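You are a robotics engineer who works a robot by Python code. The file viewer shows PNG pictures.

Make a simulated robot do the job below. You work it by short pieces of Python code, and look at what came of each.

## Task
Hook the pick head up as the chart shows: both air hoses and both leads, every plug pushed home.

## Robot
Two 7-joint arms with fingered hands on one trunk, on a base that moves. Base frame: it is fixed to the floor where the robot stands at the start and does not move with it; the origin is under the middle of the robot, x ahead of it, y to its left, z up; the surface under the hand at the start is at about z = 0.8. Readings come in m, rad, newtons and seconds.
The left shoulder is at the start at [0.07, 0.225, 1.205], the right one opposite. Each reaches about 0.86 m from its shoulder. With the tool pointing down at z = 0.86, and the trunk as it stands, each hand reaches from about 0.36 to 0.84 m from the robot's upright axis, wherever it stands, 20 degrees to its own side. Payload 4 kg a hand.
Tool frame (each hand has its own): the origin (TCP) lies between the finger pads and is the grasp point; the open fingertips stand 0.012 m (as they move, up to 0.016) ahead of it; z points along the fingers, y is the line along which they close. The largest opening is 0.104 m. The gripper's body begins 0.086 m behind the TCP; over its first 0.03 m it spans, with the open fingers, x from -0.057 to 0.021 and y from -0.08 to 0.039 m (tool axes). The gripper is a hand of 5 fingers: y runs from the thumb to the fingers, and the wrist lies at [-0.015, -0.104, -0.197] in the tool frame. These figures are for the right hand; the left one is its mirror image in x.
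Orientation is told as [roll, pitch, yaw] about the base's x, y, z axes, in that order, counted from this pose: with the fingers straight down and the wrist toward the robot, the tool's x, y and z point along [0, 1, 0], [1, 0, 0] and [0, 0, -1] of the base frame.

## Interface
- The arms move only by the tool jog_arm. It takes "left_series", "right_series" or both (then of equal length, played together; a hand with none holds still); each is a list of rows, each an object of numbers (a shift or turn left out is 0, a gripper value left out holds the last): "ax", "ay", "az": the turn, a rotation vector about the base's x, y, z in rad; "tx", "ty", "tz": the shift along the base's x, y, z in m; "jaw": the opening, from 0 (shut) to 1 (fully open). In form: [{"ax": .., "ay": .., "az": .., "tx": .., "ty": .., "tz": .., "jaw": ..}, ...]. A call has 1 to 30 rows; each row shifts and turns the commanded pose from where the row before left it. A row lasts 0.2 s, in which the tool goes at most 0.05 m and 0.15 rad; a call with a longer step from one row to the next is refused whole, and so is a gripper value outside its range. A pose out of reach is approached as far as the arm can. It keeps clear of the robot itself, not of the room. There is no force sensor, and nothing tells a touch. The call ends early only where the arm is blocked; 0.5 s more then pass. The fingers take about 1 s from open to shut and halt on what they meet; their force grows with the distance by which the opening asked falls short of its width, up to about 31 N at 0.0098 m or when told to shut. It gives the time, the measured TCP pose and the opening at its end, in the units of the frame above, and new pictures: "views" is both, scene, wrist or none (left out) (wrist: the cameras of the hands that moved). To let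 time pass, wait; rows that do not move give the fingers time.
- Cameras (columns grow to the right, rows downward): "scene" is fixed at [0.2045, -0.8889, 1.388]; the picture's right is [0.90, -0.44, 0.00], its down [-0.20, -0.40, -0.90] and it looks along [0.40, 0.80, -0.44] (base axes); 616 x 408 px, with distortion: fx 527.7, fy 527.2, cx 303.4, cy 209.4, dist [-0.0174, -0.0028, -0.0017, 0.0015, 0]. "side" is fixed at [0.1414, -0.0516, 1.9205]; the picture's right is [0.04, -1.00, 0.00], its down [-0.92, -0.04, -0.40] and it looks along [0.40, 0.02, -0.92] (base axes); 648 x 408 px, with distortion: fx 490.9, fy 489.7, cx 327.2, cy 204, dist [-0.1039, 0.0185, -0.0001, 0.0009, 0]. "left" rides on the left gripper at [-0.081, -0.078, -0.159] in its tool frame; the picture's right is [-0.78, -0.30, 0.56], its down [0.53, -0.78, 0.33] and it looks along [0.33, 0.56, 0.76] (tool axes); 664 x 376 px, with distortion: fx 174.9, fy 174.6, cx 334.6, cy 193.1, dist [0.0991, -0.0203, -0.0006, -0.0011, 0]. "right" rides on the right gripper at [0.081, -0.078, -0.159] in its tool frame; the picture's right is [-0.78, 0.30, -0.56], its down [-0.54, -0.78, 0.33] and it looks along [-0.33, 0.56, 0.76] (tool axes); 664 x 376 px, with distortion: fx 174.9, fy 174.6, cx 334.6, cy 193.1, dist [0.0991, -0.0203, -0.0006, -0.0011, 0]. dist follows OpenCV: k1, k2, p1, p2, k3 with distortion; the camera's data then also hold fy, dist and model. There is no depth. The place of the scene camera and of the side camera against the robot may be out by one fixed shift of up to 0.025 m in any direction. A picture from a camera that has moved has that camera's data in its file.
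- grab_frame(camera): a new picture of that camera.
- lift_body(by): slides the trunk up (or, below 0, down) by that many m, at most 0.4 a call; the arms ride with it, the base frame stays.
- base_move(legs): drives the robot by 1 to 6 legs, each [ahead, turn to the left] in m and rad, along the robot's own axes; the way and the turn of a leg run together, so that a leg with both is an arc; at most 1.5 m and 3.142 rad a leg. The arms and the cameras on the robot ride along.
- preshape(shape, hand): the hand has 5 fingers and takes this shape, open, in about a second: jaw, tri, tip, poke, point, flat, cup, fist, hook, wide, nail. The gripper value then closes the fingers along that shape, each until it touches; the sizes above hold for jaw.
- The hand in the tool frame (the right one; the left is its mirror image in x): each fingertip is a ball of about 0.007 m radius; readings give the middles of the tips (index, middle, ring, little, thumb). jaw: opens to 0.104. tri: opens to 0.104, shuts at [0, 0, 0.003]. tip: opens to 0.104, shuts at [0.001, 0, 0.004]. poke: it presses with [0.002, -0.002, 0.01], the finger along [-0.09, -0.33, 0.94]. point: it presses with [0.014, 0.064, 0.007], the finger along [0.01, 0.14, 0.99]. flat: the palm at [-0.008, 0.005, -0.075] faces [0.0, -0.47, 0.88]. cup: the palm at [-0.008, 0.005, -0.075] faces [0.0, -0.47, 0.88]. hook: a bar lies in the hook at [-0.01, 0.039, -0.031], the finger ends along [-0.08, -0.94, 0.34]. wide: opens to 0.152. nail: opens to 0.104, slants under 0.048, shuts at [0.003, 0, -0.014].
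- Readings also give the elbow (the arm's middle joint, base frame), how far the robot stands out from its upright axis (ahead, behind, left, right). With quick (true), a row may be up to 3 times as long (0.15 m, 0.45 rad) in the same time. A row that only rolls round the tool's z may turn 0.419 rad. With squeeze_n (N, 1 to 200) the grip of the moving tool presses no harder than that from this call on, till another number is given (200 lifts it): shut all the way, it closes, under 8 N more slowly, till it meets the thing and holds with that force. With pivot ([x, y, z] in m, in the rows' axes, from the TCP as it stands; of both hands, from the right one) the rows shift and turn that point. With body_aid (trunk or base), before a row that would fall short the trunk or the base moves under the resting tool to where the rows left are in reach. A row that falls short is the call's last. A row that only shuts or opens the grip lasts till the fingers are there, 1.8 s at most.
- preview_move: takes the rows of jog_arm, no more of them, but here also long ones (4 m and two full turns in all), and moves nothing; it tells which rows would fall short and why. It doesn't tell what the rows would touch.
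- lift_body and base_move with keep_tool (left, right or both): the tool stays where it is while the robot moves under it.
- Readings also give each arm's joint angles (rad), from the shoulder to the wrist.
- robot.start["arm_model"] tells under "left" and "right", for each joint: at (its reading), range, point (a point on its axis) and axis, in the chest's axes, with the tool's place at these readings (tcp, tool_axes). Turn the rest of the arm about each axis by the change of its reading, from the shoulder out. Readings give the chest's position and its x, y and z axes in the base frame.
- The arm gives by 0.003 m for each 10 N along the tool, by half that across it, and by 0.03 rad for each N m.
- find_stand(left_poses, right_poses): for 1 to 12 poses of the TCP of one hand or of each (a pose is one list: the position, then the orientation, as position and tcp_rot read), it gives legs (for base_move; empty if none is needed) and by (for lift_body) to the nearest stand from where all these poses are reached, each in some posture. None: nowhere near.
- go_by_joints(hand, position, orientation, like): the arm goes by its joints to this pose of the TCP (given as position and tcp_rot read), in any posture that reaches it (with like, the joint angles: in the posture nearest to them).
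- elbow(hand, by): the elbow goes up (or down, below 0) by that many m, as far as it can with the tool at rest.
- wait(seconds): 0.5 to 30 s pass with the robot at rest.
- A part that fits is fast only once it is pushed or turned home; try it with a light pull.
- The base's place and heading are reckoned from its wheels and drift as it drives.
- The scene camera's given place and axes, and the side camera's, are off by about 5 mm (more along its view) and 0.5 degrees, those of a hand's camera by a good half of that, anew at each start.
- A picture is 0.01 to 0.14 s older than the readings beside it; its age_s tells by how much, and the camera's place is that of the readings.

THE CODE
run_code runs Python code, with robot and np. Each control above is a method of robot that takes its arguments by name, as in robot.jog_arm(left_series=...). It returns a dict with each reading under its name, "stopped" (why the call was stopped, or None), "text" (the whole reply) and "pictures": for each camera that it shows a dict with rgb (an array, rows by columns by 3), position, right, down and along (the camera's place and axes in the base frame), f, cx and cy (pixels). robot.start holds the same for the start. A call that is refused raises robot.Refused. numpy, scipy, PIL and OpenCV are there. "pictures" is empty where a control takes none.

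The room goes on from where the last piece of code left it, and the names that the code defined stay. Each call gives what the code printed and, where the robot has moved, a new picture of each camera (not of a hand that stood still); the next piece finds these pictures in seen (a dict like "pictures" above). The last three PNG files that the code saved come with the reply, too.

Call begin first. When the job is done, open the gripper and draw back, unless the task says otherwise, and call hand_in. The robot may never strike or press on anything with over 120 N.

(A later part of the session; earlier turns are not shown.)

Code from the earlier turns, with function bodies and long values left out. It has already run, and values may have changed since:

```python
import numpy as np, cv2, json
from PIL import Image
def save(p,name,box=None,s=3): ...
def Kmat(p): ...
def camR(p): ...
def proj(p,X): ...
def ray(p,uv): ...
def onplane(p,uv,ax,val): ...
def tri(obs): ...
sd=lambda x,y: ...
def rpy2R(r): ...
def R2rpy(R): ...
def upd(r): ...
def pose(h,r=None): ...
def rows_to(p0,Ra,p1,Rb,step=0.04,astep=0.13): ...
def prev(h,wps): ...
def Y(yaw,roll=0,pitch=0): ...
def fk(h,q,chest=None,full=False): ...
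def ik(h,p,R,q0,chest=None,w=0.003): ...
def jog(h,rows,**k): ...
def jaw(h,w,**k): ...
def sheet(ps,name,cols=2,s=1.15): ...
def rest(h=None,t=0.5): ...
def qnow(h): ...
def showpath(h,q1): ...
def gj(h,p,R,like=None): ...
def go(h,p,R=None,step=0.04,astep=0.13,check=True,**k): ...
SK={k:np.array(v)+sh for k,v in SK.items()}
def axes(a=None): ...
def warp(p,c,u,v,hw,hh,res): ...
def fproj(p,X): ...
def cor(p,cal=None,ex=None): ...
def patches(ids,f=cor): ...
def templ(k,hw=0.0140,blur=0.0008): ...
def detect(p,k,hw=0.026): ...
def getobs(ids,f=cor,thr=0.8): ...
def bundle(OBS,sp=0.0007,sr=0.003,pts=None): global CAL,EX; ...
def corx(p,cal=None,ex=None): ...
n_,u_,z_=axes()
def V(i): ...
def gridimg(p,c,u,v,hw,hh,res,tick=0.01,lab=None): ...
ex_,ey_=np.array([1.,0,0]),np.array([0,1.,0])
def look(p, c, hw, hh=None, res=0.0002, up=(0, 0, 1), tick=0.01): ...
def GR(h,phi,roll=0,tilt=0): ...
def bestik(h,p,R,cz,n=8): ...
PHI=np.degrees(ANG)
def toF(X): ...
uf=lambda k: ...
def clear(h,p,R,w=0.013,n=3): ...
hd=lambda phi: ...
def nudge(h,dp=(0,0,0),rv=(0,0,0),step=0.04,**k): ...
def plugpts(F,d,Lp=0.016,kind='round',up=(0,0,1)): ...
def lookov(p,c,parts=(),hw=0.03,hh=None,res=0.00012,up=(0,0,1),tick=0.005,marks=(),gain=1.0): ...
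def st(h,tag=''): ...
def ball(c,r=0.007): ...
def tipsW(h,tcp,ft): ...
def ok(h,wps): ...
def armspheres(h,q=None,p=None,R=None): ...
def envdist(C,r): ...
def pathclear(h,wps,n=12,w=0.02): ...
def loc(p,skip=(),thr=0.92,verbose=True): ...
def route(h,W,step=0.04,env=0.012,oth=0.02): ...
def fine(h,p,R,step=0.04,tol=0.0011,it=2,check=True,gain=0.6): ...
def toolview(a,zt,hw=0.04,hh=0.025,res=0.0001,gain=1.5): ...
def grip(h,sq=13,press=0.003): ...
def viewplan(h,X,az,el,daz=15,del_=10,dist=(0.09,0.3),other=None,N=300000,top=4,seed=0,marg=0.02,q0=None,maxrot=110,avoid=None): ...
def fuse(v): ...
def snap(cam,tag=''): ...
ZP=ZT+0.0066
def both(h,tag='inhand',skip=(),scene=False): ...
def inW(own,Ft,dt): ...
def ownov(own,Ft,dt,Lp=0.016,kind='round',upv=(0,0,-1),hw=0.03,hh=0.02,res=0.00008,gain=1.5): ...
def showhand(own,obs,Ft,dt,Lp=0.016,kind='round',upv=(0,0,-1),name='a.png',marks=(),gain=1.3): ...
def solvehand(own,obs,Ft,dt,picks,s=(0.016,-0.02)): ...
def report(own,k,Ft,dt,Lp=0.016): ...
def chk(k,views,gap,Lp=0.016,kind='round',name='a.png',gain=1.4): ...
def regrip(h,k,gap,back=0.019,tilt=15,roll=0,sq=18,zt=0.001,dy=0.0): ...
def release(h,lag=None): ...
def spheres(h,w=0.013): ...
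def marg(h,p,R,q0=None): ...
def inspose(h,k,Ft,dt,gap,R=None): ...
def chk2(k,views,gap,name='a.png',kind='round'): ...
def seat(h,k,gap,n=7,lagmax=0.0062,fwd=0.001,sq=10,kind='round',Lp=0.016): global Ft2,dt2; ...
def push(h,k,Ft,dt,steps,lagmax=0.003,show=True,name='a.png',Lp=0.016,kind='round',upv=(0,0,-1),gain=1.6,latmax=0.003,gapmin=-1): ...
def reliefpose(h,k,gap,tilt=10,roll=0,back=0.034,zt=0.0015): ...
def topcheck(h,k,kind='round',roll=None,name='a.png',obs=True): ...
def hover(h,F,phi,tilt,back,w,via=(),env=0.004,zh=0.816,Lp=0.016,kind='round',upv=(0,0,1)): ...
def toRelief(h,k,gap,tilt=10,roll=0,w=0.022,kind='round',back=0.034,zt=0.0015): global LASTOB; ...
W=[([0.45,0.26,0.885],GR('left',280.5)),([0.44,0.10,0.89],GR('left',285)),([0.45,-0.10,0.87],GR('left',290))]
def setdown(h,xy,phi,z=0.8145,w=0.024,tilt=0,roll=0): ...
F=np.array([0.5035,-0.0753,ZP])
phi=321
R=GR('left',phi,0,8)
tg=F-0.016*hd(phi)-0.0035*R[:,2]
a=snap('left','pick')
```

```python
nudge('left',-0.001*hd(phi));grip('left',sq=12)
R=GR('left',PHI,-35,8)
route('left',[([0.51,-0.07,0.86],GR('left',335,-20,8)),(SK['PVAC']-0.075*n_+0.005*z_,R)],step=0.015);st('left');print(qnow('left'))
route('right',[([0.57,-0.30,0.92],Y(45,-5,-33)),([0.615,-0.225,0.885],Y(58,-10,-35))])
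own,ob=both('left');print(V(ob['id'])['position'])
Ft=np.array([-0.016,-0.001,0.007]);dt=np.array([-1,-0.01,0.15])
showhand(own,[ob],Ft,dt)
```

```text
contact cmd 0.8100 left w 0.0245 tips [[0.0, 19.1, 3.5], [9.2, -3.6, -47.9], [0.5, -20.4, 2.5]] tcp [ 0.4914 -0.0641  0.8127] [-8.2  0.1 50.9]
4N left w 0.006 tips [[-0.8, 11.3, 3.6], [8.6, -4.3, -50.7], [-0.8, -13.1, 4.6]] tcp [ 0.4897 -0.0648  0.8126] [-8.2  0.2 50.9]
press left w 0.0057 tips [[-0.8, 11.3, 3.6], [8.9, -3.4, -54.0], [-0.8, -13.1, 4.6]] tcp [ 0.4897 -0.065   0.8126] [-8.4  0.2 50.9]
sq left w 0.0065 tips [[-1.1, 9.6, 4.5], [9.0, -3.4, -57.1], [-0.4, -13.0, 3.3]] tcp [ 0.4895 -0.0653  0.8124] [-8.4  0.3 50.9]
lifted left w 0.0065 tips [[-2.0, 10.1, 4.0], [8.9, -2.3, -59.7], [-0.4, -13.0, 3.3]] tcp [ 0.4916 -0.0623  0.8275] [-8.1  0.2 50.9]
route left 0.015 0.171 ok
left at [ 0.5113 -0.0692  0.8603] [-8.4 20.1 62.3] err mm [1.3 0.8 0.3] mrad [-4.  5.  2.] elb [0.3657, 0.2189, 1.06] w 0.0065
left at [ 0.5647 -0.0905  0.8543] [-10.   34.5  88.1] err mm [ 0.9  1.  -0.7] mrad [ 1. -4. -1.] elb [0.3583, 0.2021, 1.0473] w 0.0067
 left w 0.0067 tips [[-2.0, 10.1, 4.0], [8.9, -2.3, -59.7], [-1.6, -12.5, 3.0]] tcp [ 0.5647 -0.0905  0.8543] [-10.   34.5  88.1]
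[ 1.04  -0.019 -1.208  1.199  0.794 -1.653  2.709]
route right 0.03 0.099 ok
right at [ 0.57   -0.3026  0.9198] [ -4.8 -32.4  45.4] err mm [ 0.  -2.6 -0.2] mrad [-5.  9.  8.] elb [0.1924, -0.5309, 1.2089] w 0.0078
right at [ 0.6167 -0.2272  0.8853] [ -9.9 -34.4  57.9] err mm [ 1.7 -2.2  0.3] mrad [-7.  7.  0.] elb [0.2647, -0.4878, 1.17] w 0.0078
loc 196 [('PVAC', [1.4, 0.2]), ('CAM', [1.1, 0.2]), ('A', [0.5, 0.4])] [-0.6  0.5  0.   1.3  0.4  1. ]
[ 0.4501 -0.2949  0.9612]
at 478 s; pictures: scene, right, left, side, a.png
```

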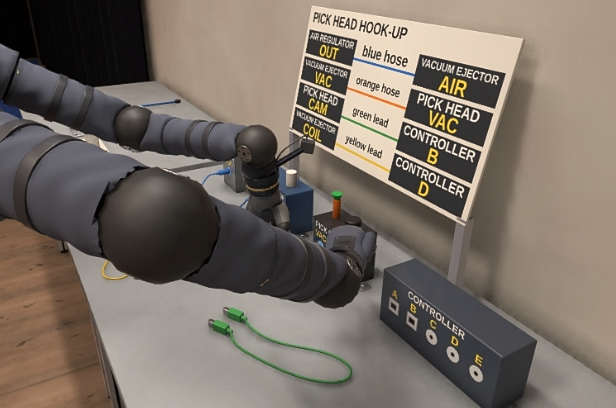

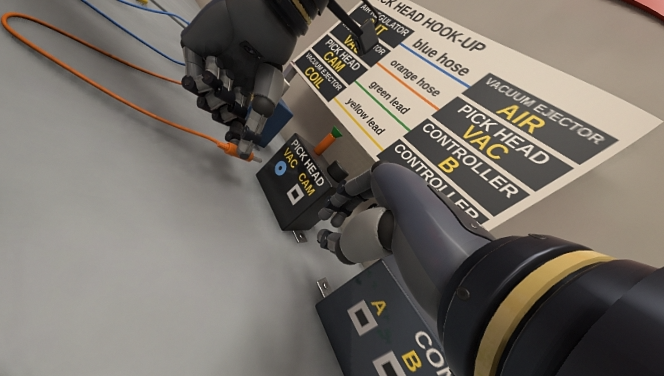

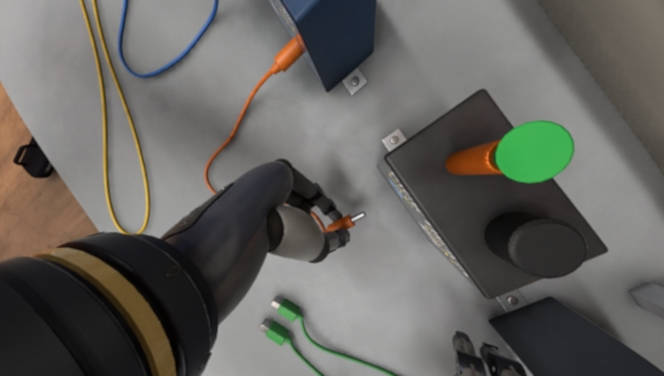

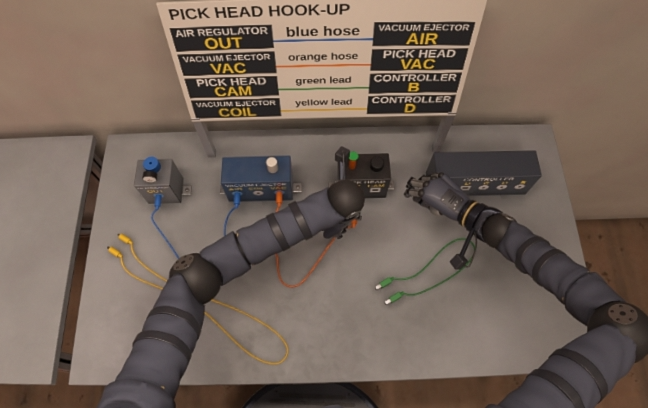

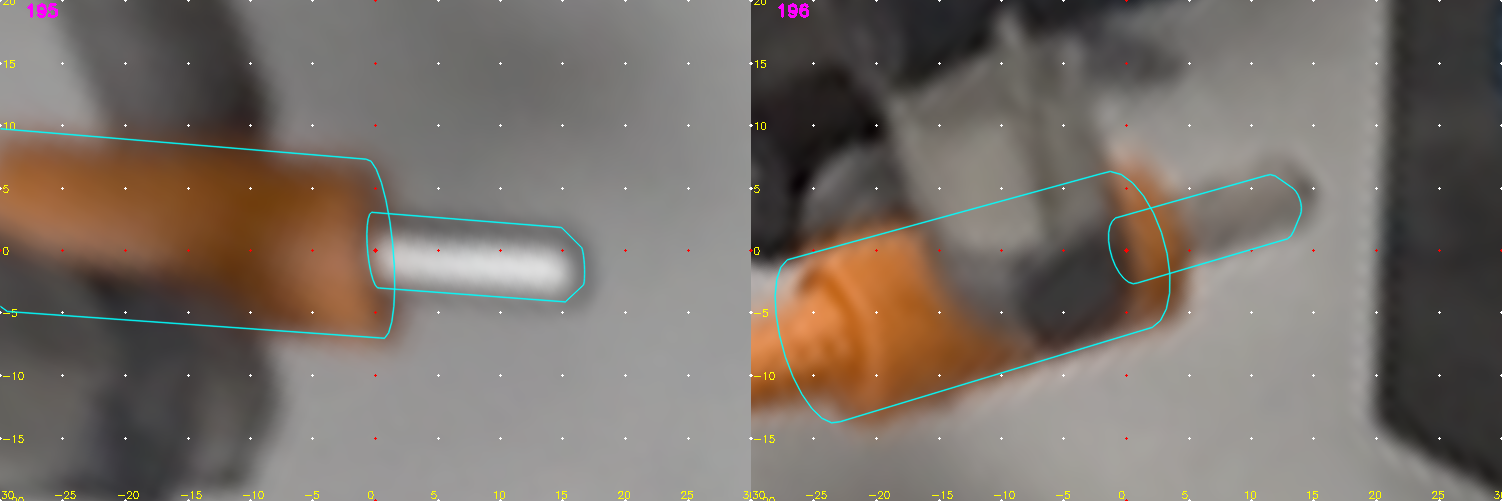

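```python
Ft,dt=solvehand(own,[ob],Ft,dt,[[(0.7,-0.4),(0.7,-0.3)],[(1.3,1.0),(1.2,0.4)]])
p,R=inspose('left','PVAC',Ft,dt,0.027);print(p,np.degrees(R2rpy(R)),clear('left',p+0.022*n_,R),pathclear('left',[(p+0.022*n_,R)]),ok('left',[(p,R),(p+0.03*n_,R)]))
fine('left',p,R,step=0.012)
own,ob=both('left','ins');report(own,'PVAC',Ft,dt);st('left')
showhand(own,[ob],Ft,dt,marks=[SK['PVAC']],gain=1.5)
```

```text
Ft [-17.   -1.6   6.7] dt [-0.991 -0.022  0.135] res [ 0.17 -0.17  0.28 -0.08 -0.37 -0.02 -0.24  0.07]
[ 0.5937 -0.0859  0.8529] [-6.8753 34.6933 95.4633] [(13.3, 'ph', 'th3'), (27.8, 'cup', 'thenar'), (32.7, 'table', 'idx')] (np.float64(0.014), np.float64(0.095)) ok
left fine [ 0.5941 -0.0854  0.8534] err [0.4 0.5 0.5] [-1. -3. -0.] elb [0.3703, 0.1889, 1.0738]
loc 198 [('PVAC', [1.5, 0.2]), ('CAM', [1.0, 0.2]), ('A', [0.5, 0.4])] [-0.6  0.4  0.   1.3  0.4  1.3]
tip rel socket (along,right,up) mm [-11.   -0.4   0.3] dir (right,up) deg [0.  0.1] shoulder gap 27.0
 left w 0.0061 tips [[-1.6, 10.0, 3.5], [8.4, -1.6, -59.1], [-0.7, -13.0, 1.9]] tcp [ 0.5939 -0.0853  0.8533] [-6.9 34.8 95.3]
at 480 s; pictures: scene, left, side, a.png
```

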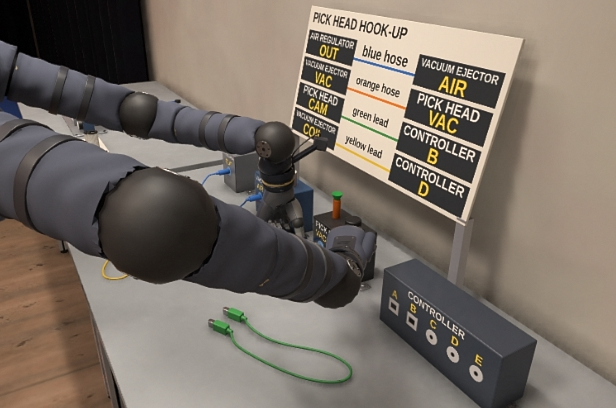

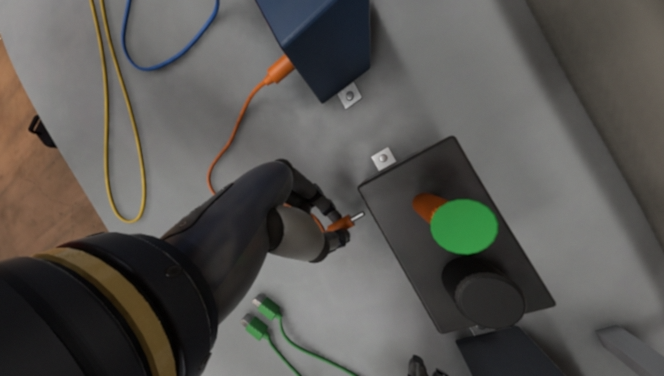

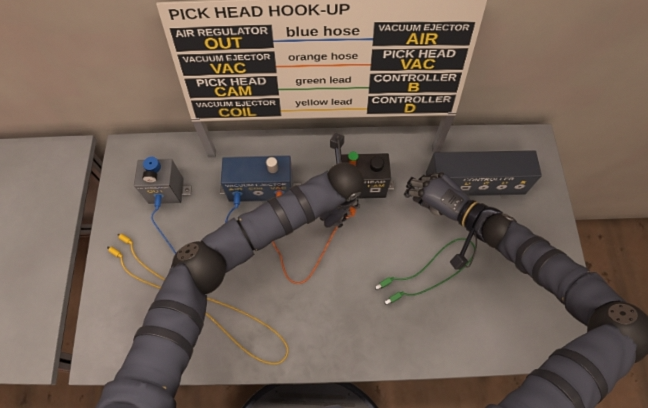

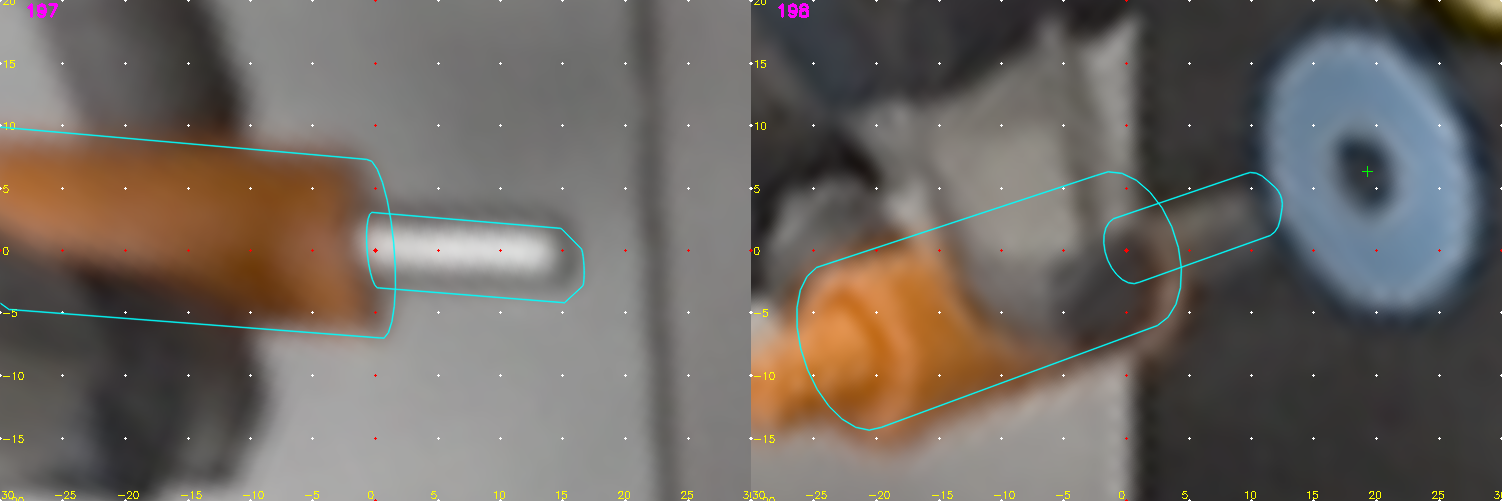

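```python
Ft,dt=solvehand(own,[ob],Ft,dt,[[(-0.6,0.8),(-0.6,-0.3)],[(-0.2,-0.5),(0,-0.4)]]);report(own,'PVAC',Ft,dt)
LASTOB=ob
push('left','PVAC',Ft,dt,[0.008*n_+0.0008*u_,0.003,0.003,0.003,0.002,0.002,0.002,0.002,0.002],lagmax=0.0052,gapmin=0.0045)
```

```text
Ft [-16.5  -1.4   6.9] dt [-0.991  0.003  0.133] res [ 0.16 -0.24  0.19 -0.06 -0.4  -0.02 -0.14  0.05]
tip rel socket (along,right,up) mm [-11.5  -0.7  -0.3] dir (right,up) deg [-1.2 -0.7] shoulder gap 27.5
gap 20.6 right -0.9 up -0.8 lag 1.1 rot [-4. -3. -1.] w 0.0061 [[-1.6, 10.0, 3.5], [-0.7, -13.0, 1.9]]
gap 16.9 right -0.2 up -1.6 lag 0.4 rot [-2. -2. -1.] w 0.0051 [[-1.6, 10.0, 3.5], [-1.7, -11.7, 4.1]]
gap 15.7 right 1.1 up -0.9 lag 2.2 rot [-2. -4.  0.] w 0.005 [[-0.6, 10.8, 4.1], [-0.3, -12.3, 4.2]]
gap 14.6 right 1.2 up -1.9 lag 4.1 rot [-4.  2. -5.] w 0.0047 [[-0.6, 10.8, 4.1], [-0.3, -12.3, 4.2]]
gap 12.0 right 1.9 up -2.6 lag 3.5 rot [ 0.  3. -4.] w 0.0047 [[-0.6, 10.8, 4.1], [1.0, -12.8, 3.4]]
side stop
at 483 s; pictures: scene, left, side, a.png
```

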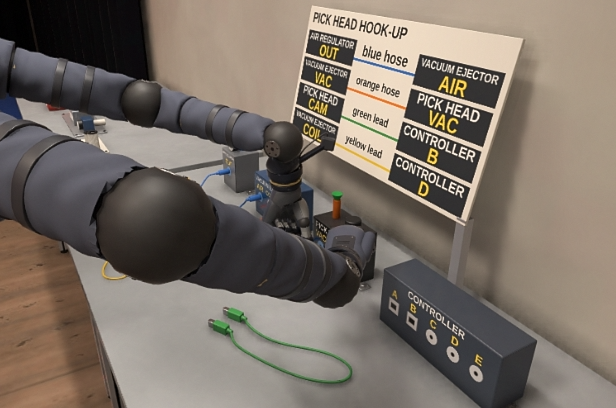

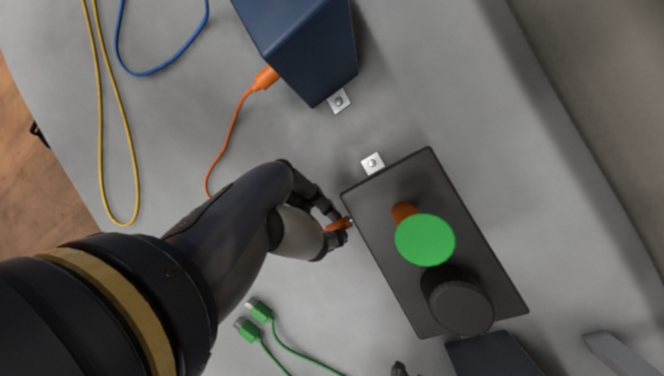

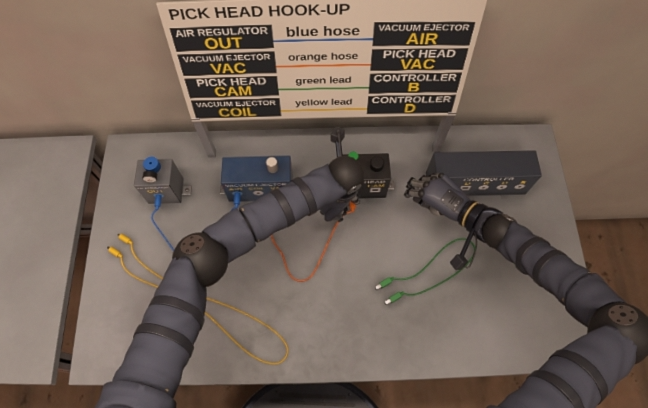

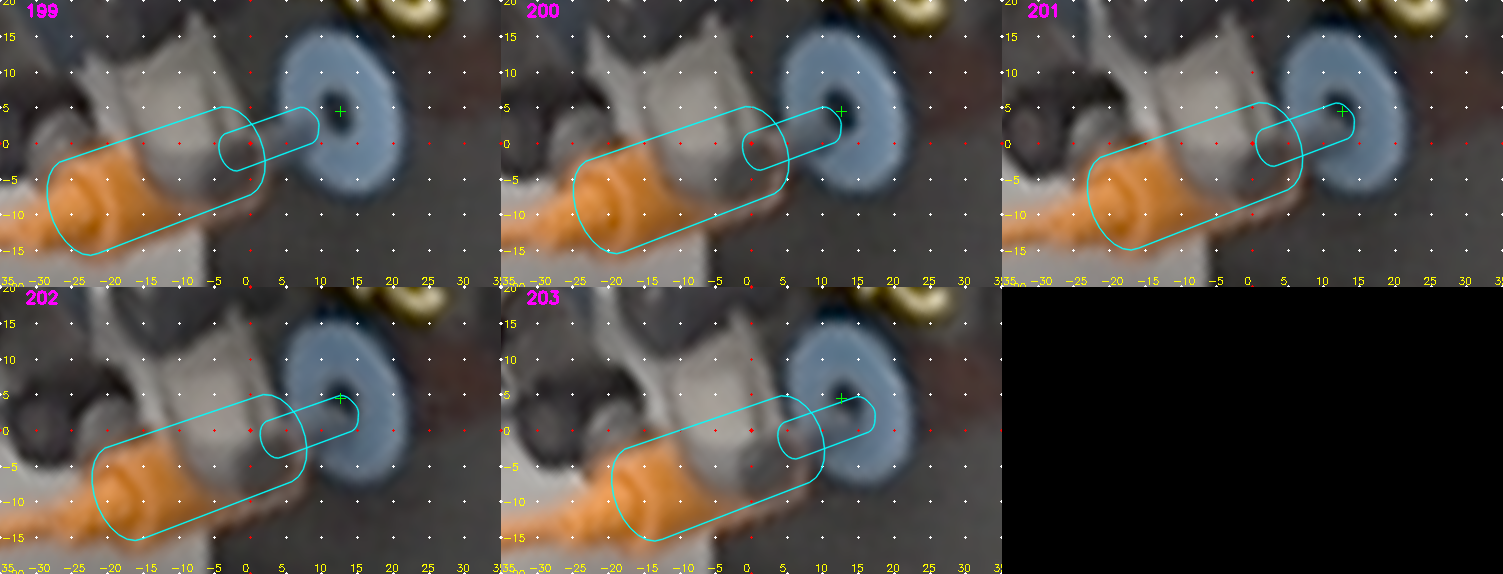

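```python
nudge('left',-0.012*n_+0.002*z_,step=0.004);st('left')
own,ob=both('left','ins');report(own,'PVAC',Ft,dt)
showhand(own,[ob],Ft,dt,marks=[SK['PVAC']],gain=1.5)
```

```text
left w 0.0047 tips [[-0.6, 10.8, 4.1], [8.4, -1.6, -59.1], [-0.7, -11.7, 3.6]] tcp [ 0.6006 -0.0865  0.8547] [-7.1 34.8 95.3]
loc 205 [('CAM', [1.0, 0.9]), ('A', [0.3, 0.8])] [-0.6  0.4 -0.5  0.1  0.6  0.7]
tip rel socket (along,right,up) mm [-4.9  1.2  1. ] dir (right,up) deg [-1.2 -0.6] shoulder gap 20.9
at 485 s; pictures: scene, left, side, a.png
```

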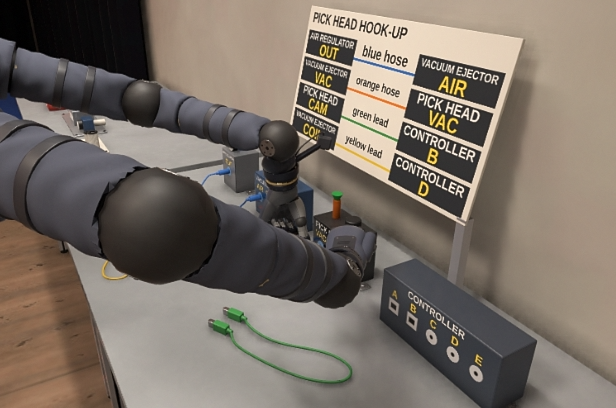

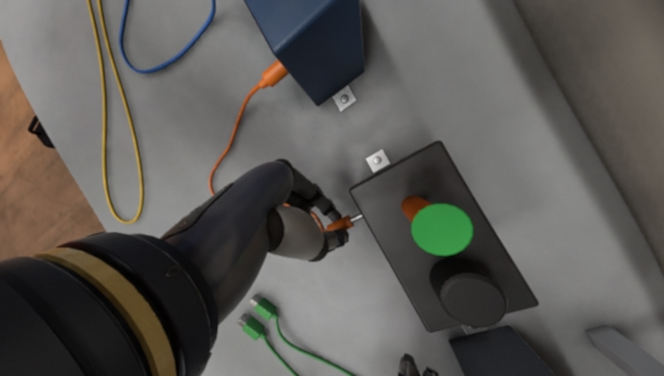

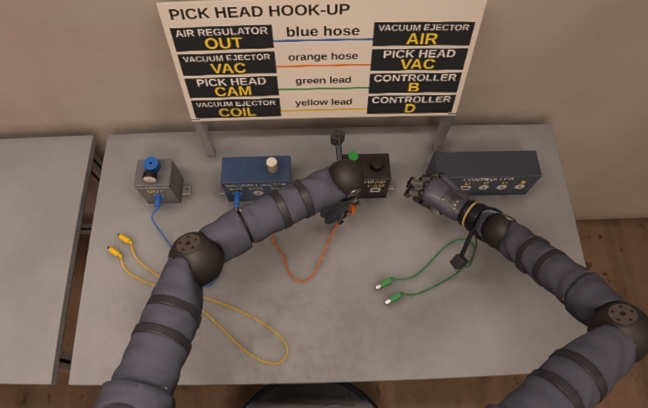

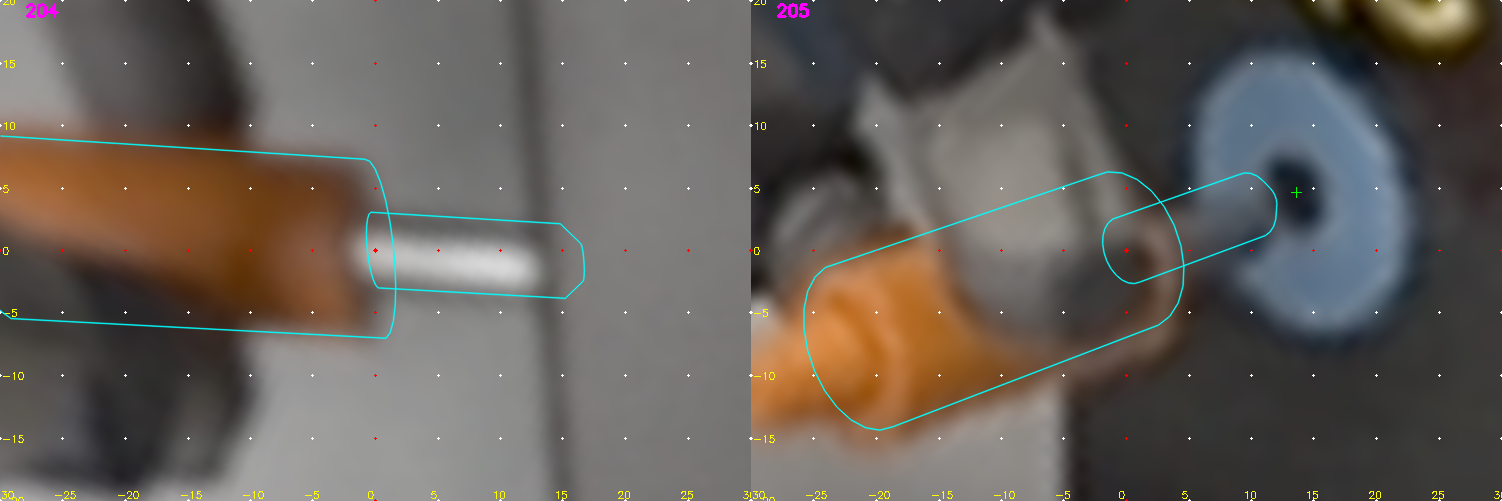

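```python
Ft,dt=solvehand(own,[ob],Ft,dt,[[(-1.2,-0.6),(-1.2,-0.1)],[(-0.5,-1.6),(-0.3,-0.8)]]);report(own,'PVAC',Ft,dt)
def tiperr(own,k,Ft,dt,Lp=0.016):
    Fw,dw=inW(own,Ft,dt);tip=Fw+Lp*dw-SK[k];return tip@n_,tip-(tip@n_)*n_
al,lat=tiperr(own,'PVAC',Ft,dt)
nudge('left',-lat+(-0.0025-al)*n_,step=0.003)
own,ob=both('left','ins');report(own,'PVAC',Ft,dt);st('left')
showhand(own,[ob],Ft,dt,marks=[SK['PVAC']],gain=1.5)
```

```text
Ft [-15.1  -1.4   7.8] dt [-0.988  0.009  0.157] res [ 0.14  0.1   0.05 -0.23  0.15  0.04 -0.39 -0.03]
tip rel socket (along,right,up) mm [-6.2  1.9 -0.2] dir (right,up) deg [-0.7 -1.9] shoulder gap 22.2
loc 207 [('PVAC', [1.6, 1.0]), ('CAM', [0.9, 0.9]), ('A', [0.3, 0.8])] [-0.8  0.3 -0.4  0.5  0.7  2. ]
tip rel socket (along,right,up) mm [-2.  -1.2  0.4] dir (right,up) deg [-0.7 -1.9] shoulder gap 18.0
 left w 0.0047 tips [[-0.6, 10.8, 4.1], [8.4, -1.6, -59.1], [-0.7, -11.7, 3.6]] tcp [ 0.605  -0.0842  0.855 ] [-7.  35.  95.4]
at 486 s; pictures: scene, left, side, a.png
```

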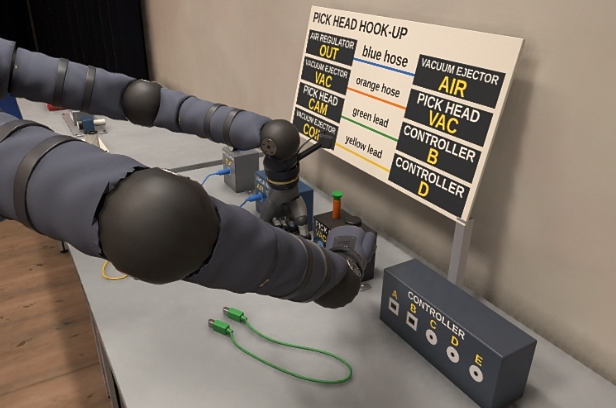

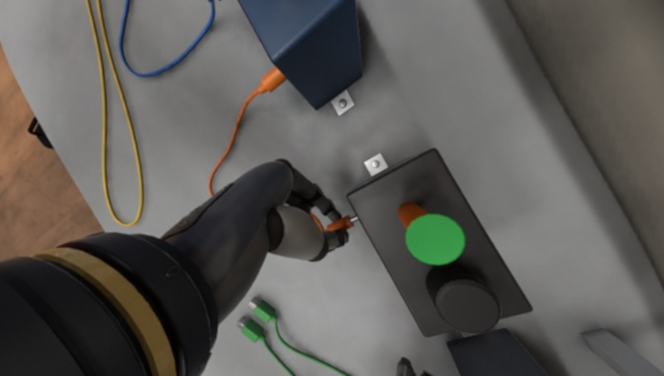

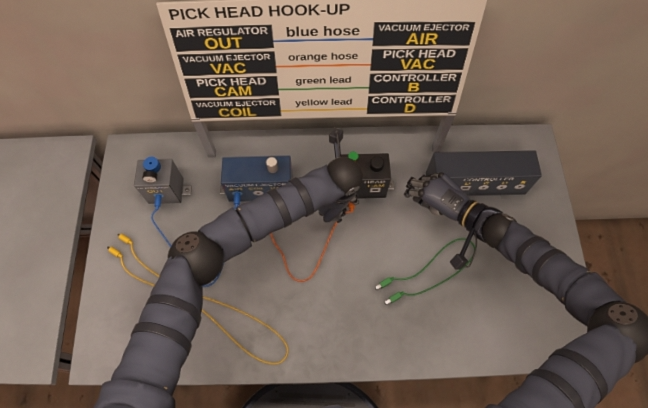

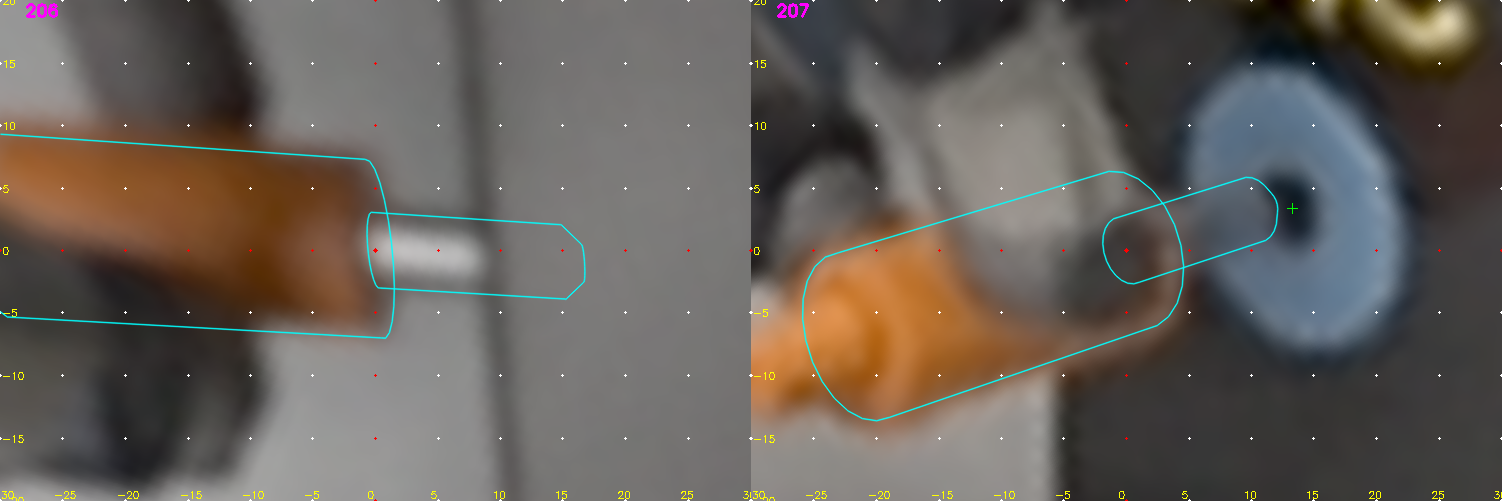

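```python
LASTOB=ob
push('left','PVAC',Ft,dt,[0.0025*n_+0.0004*u_+0.0002*z_,0.0025,0.002,0.002,0.002,0.002,0.002,0.002],lagmax=0.0048,gapmin=0.0045)
```

```text
gap 14.2 right -0.9 up 0.9 lag -1.4 rot [-4. -2. -0.] w 0.0047 [[-0.6, 10.8, 4.1], [-0.7, -11.7, 3.6]]
gap 14.4 right -0.9 up 1.0 lag 1.3 rot [-4. -2. -0.] w 0.0047 [[-0.6, 10.8, 4.1], [-0.7, -11.7, 3.6]]
gap 12.2 right -0.8 up 1.6 lag 1.1 rot [-4. -2. -0.] w 0.0049 [[-0.8, 9.3, 3.6], [-0.7, -11.7, 3.6]]
gap 10.3 right -1.0 up 1.8 lag 1.2 rot [-2. -2. -0.] w 0.0049 [[-0.8, 9.3, 3.6], [-0.7, -11.7, 3.6]]
gap 7.5 right 0.1 up 0.4 lag 0.5 rot [-2. -2. -0.] w 0.0049 [[-0.8, 9.3, 3.6], [1.0, -11.7, 4.1]]
gap 6.0 right -0.7 up 0.0 lag 0.9 rot [-2. -2. -0.] w 0.0049 [[-0.8, 9.3, 3.6], [-1.0, -12.2, 4.0]]
gap 5.5 right -0.4 up 1.6 lag 2.4 rot [-2.  1. -3.] w 0.0049 [[-0.8, 9.3, 3.6], [-1.0, -12.2, 4.0]]
gap 3.9 right 0.1 up 1.0 lag 2.9 rot [-2.  3. -4.] w 0.0049 [[-0.8, 9.3, 3.6], [1.3, -12.1, 4.7]]
gap stop
at 490 s; pictures: scene, left, side, a.png
```

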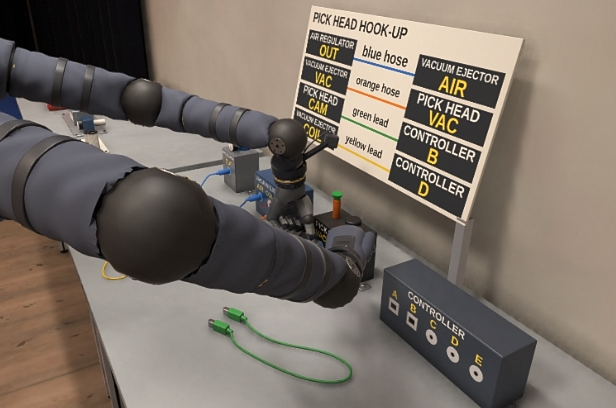

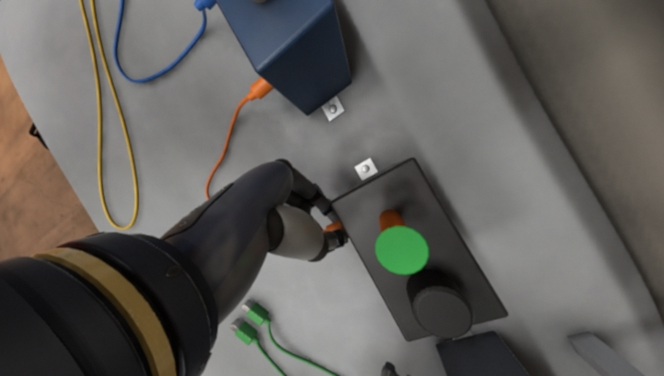

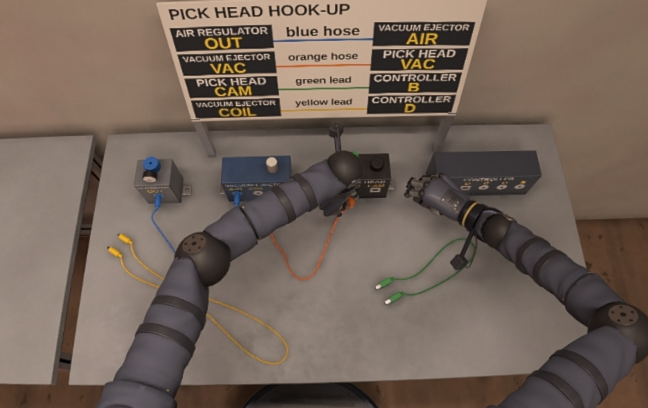

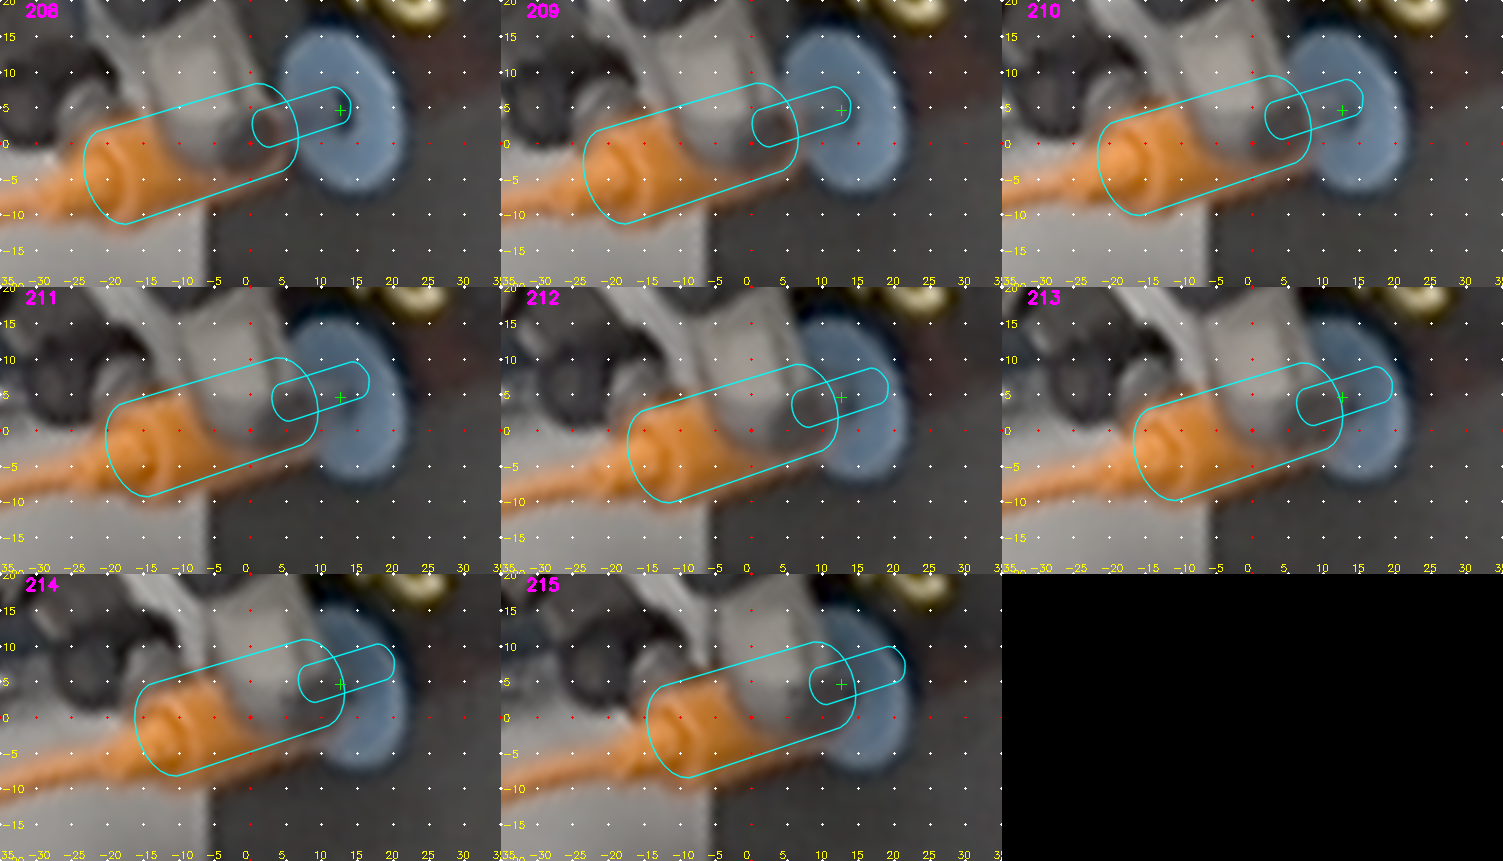

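```python
toRelief('left','PVAC',0.005,10,-35,back=0.0352)
```

```text
[(21.7, 'ph', 'idx2'), (32.2, 'table', 'idx'), (41.7, 'cup', 'thenar')]
left fine [ 0.5947 -0.0789  0.866 ] err [-0.2 -0.8  0.5] [ 2. -3.  4.] elb [0.3845, 0.2096, 1.1044]
loc 217 [('CAM', [0.0, -0.1]), ('A', [0.5, -0.1])] [ 0.4  0.4 -0.1  0.1 -0.2  0.1]
left fine [ 0.5977 -0.0875  0.8504] err [-0.5  0.7 -0.6] [-4.  1. -5.] elb [0.381, 0.2012, 1.0963]
loc 219 [('CAM', [0.1, -0.1]), ('A', [0.5, -0.1])] [ 0.4  0.4 -0.1  0.1 -0.2  0.1]
fused err (along,right,up) [-0.4 -0.3 -1. ]
at 497 s; pictures: scene, left, side, b.png, a.png
```

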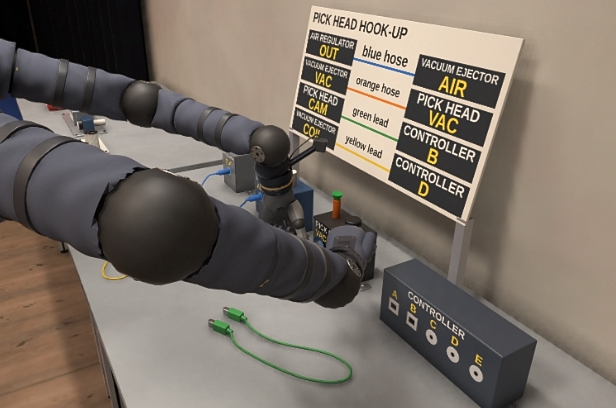

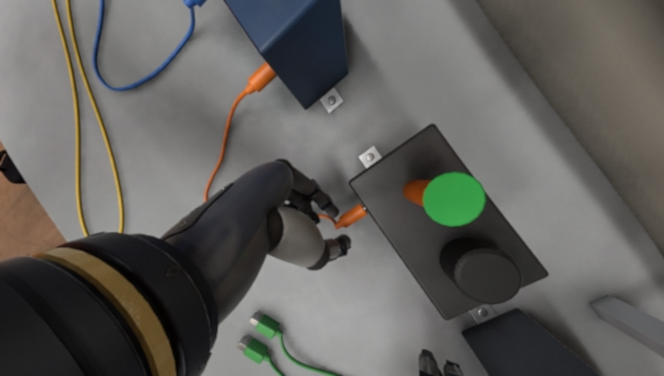

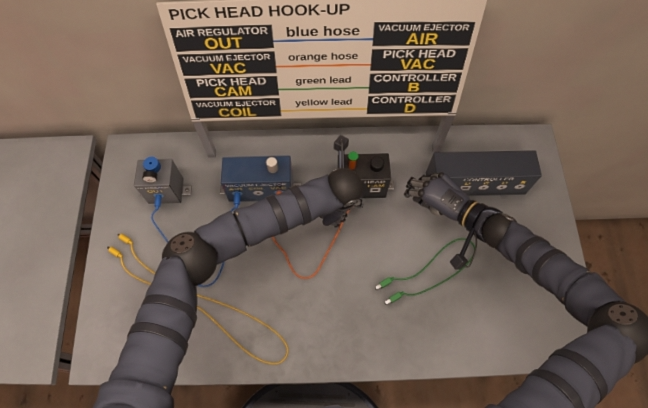

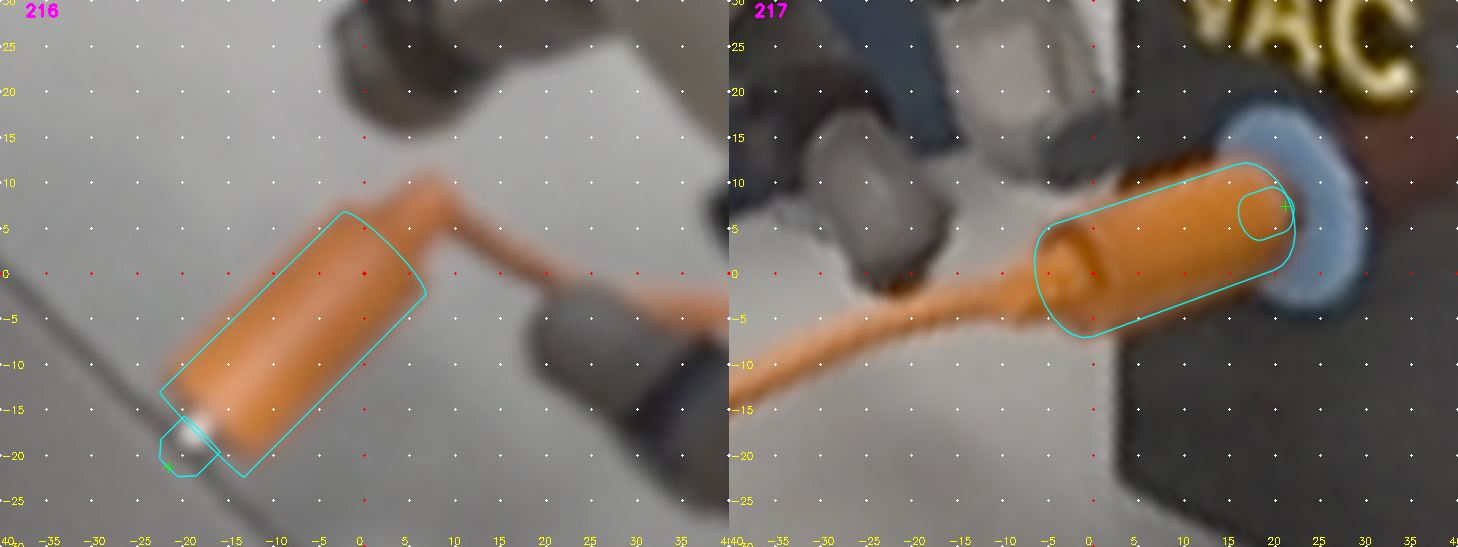

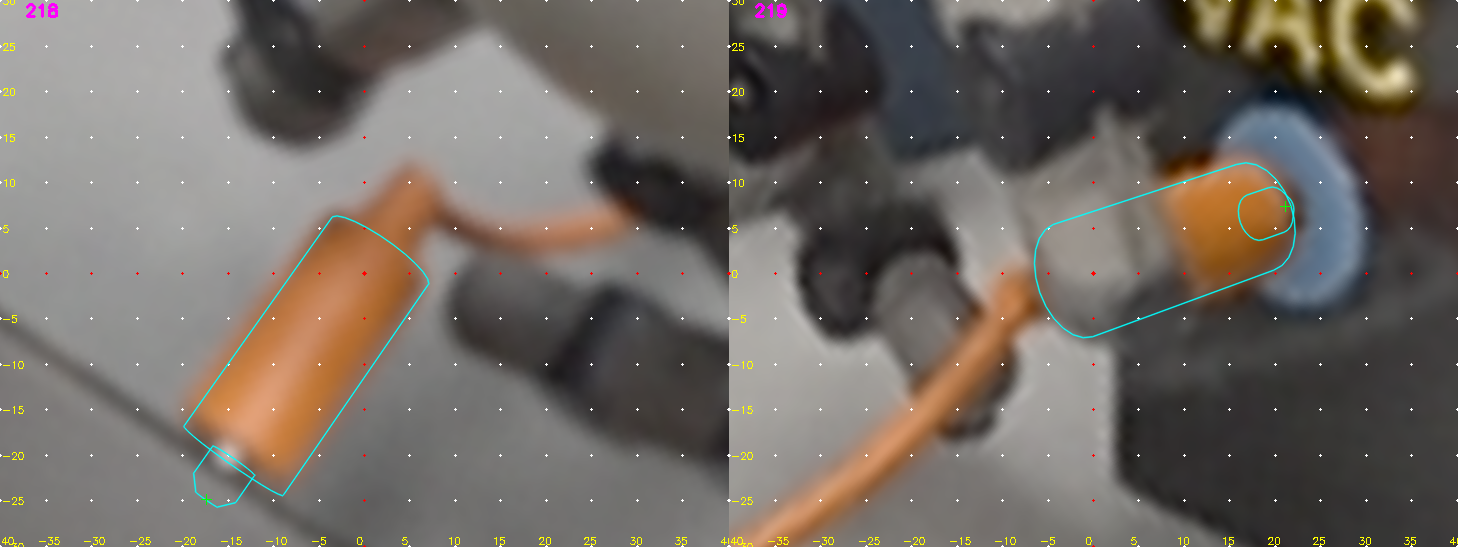

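```python
nudge('left',0.0005*z_+0.001*u_)
seat('left','PVAC',0.0055,n=9,lagmax=0.0068,fwd=0)
```

```text
left w 0.0006 tips [[-0.9, 7.1, 4.7], [8.8, -2.6, -56.6], [-1.3, -10.0, 2.9]] tcp [ 0.5989 -0.0873  0.8499] [-12.   34.6  86.7]
gap 5.8 right 0.8 up -0.0 lag 1.5 rot [-3.  6. -5.] w 0.0005 [[-2.8, 6.6, 4.4], [-0.6, -9.1, 2.9]]
gap 5.8 right 1.4 up -0.2 lag 3.5 rot [-3.  8. -6.] w 0.0005 [[-2.8, 6.6, 4.4], [-0.6, -9.1, 2.9]]
gap 5.0 right 0.1 up -0.7 lag 4.8 rot [-4. 10. -6.] w 0.0005 [[-2.8, 6.6, 4.4], [-0.6, -9.1, 2.9]]
gap 1.1 right -0.4 up -2.0 lag 2.8 rot [-3.  8. -5.] w 0.0001 [[-2.8, 6.6, 4.4], [0.4, -8.3, 2.8]]
gap 1.3 right 1.3 up -1.4 lag 5.0 rot [-3.  8. -5.] w 0.0001 [[-2.8, 6.6, 4.4], [0.4, -8.3, 2.8]]
gap 1.1 right 1.3 up -1.0 lag 6.8 rot [-3. 10. -6.] w 0.0001 [[-1.6, 6.9, 4.8], [0.4, -8.3, 2.8]]
lag stop
at 503 s; pictures: scene, left, side, a.png
```

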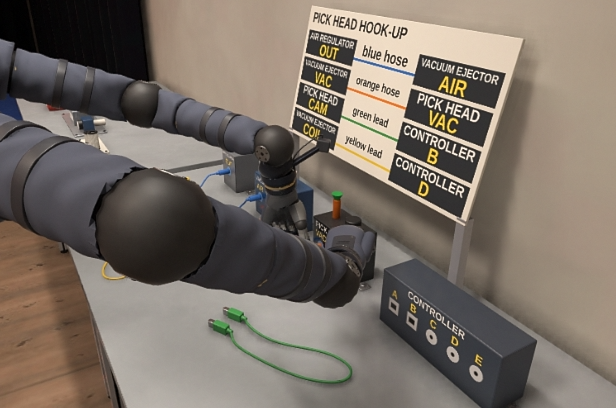

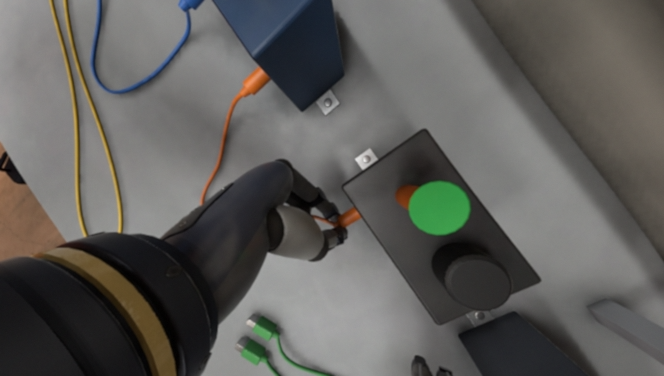

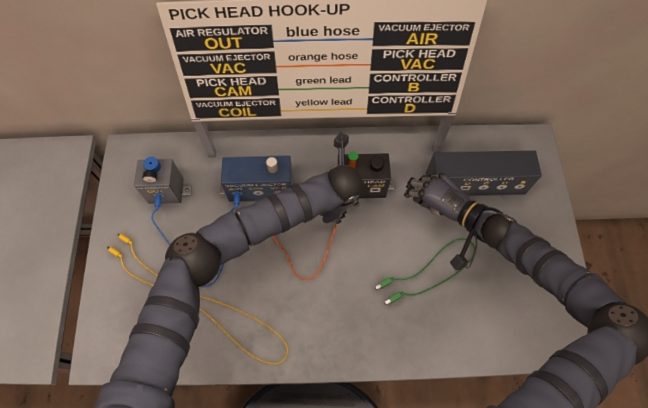

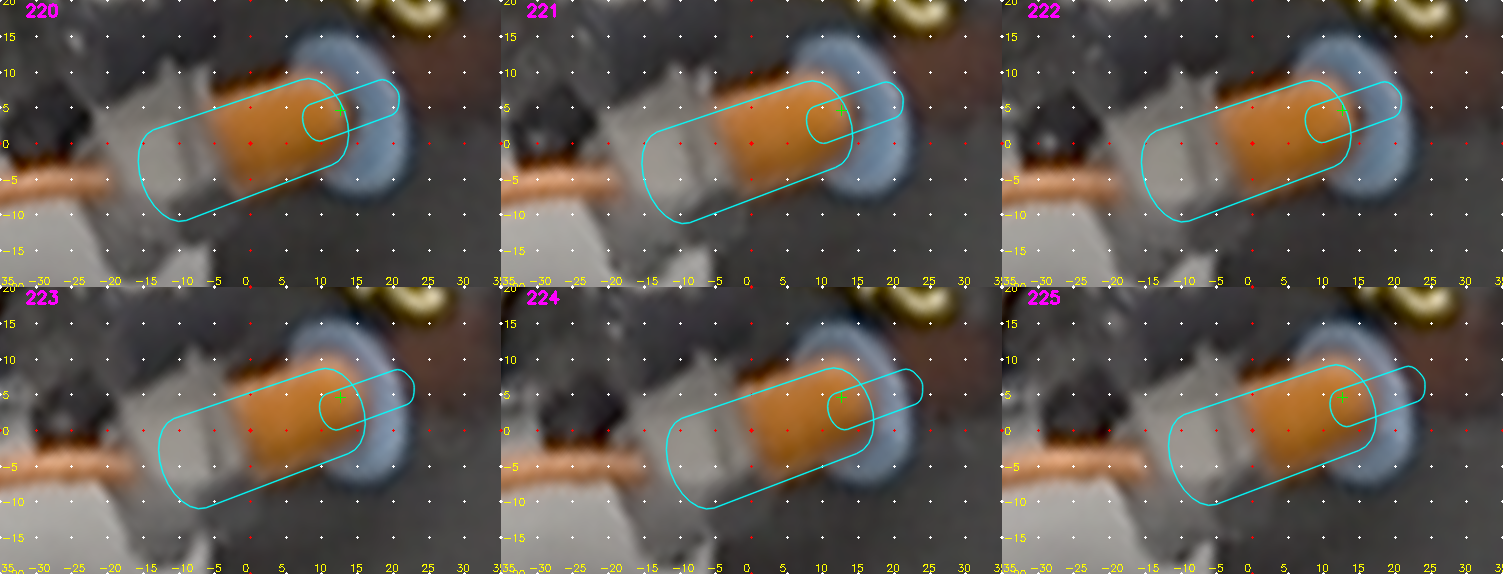

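```python
release('left'); nudge('left',0.015*z_,step=0.01); topcheck('left','PVAC',roll=-35)
```

```text
released left w 0.0246 tips [[-0.1, 18.3, 4.0], [9.0, -3.6, -46.7], [0.4, -19.9, 3.0]] tcp [ 0.6051 -0.0859  0.8502] [-12.1  34.5  86.9]
loc 227 [('CAM', [0.4, 0.5]), ('A', [0.5, 0.5])] [ 0.   0.5 -0.5  0.3  0.2  0.2]
loc 226 [] [0. 0. 0. 0. 0. 0.]
at 508 s; pictures: scene, left, side, a.png
```

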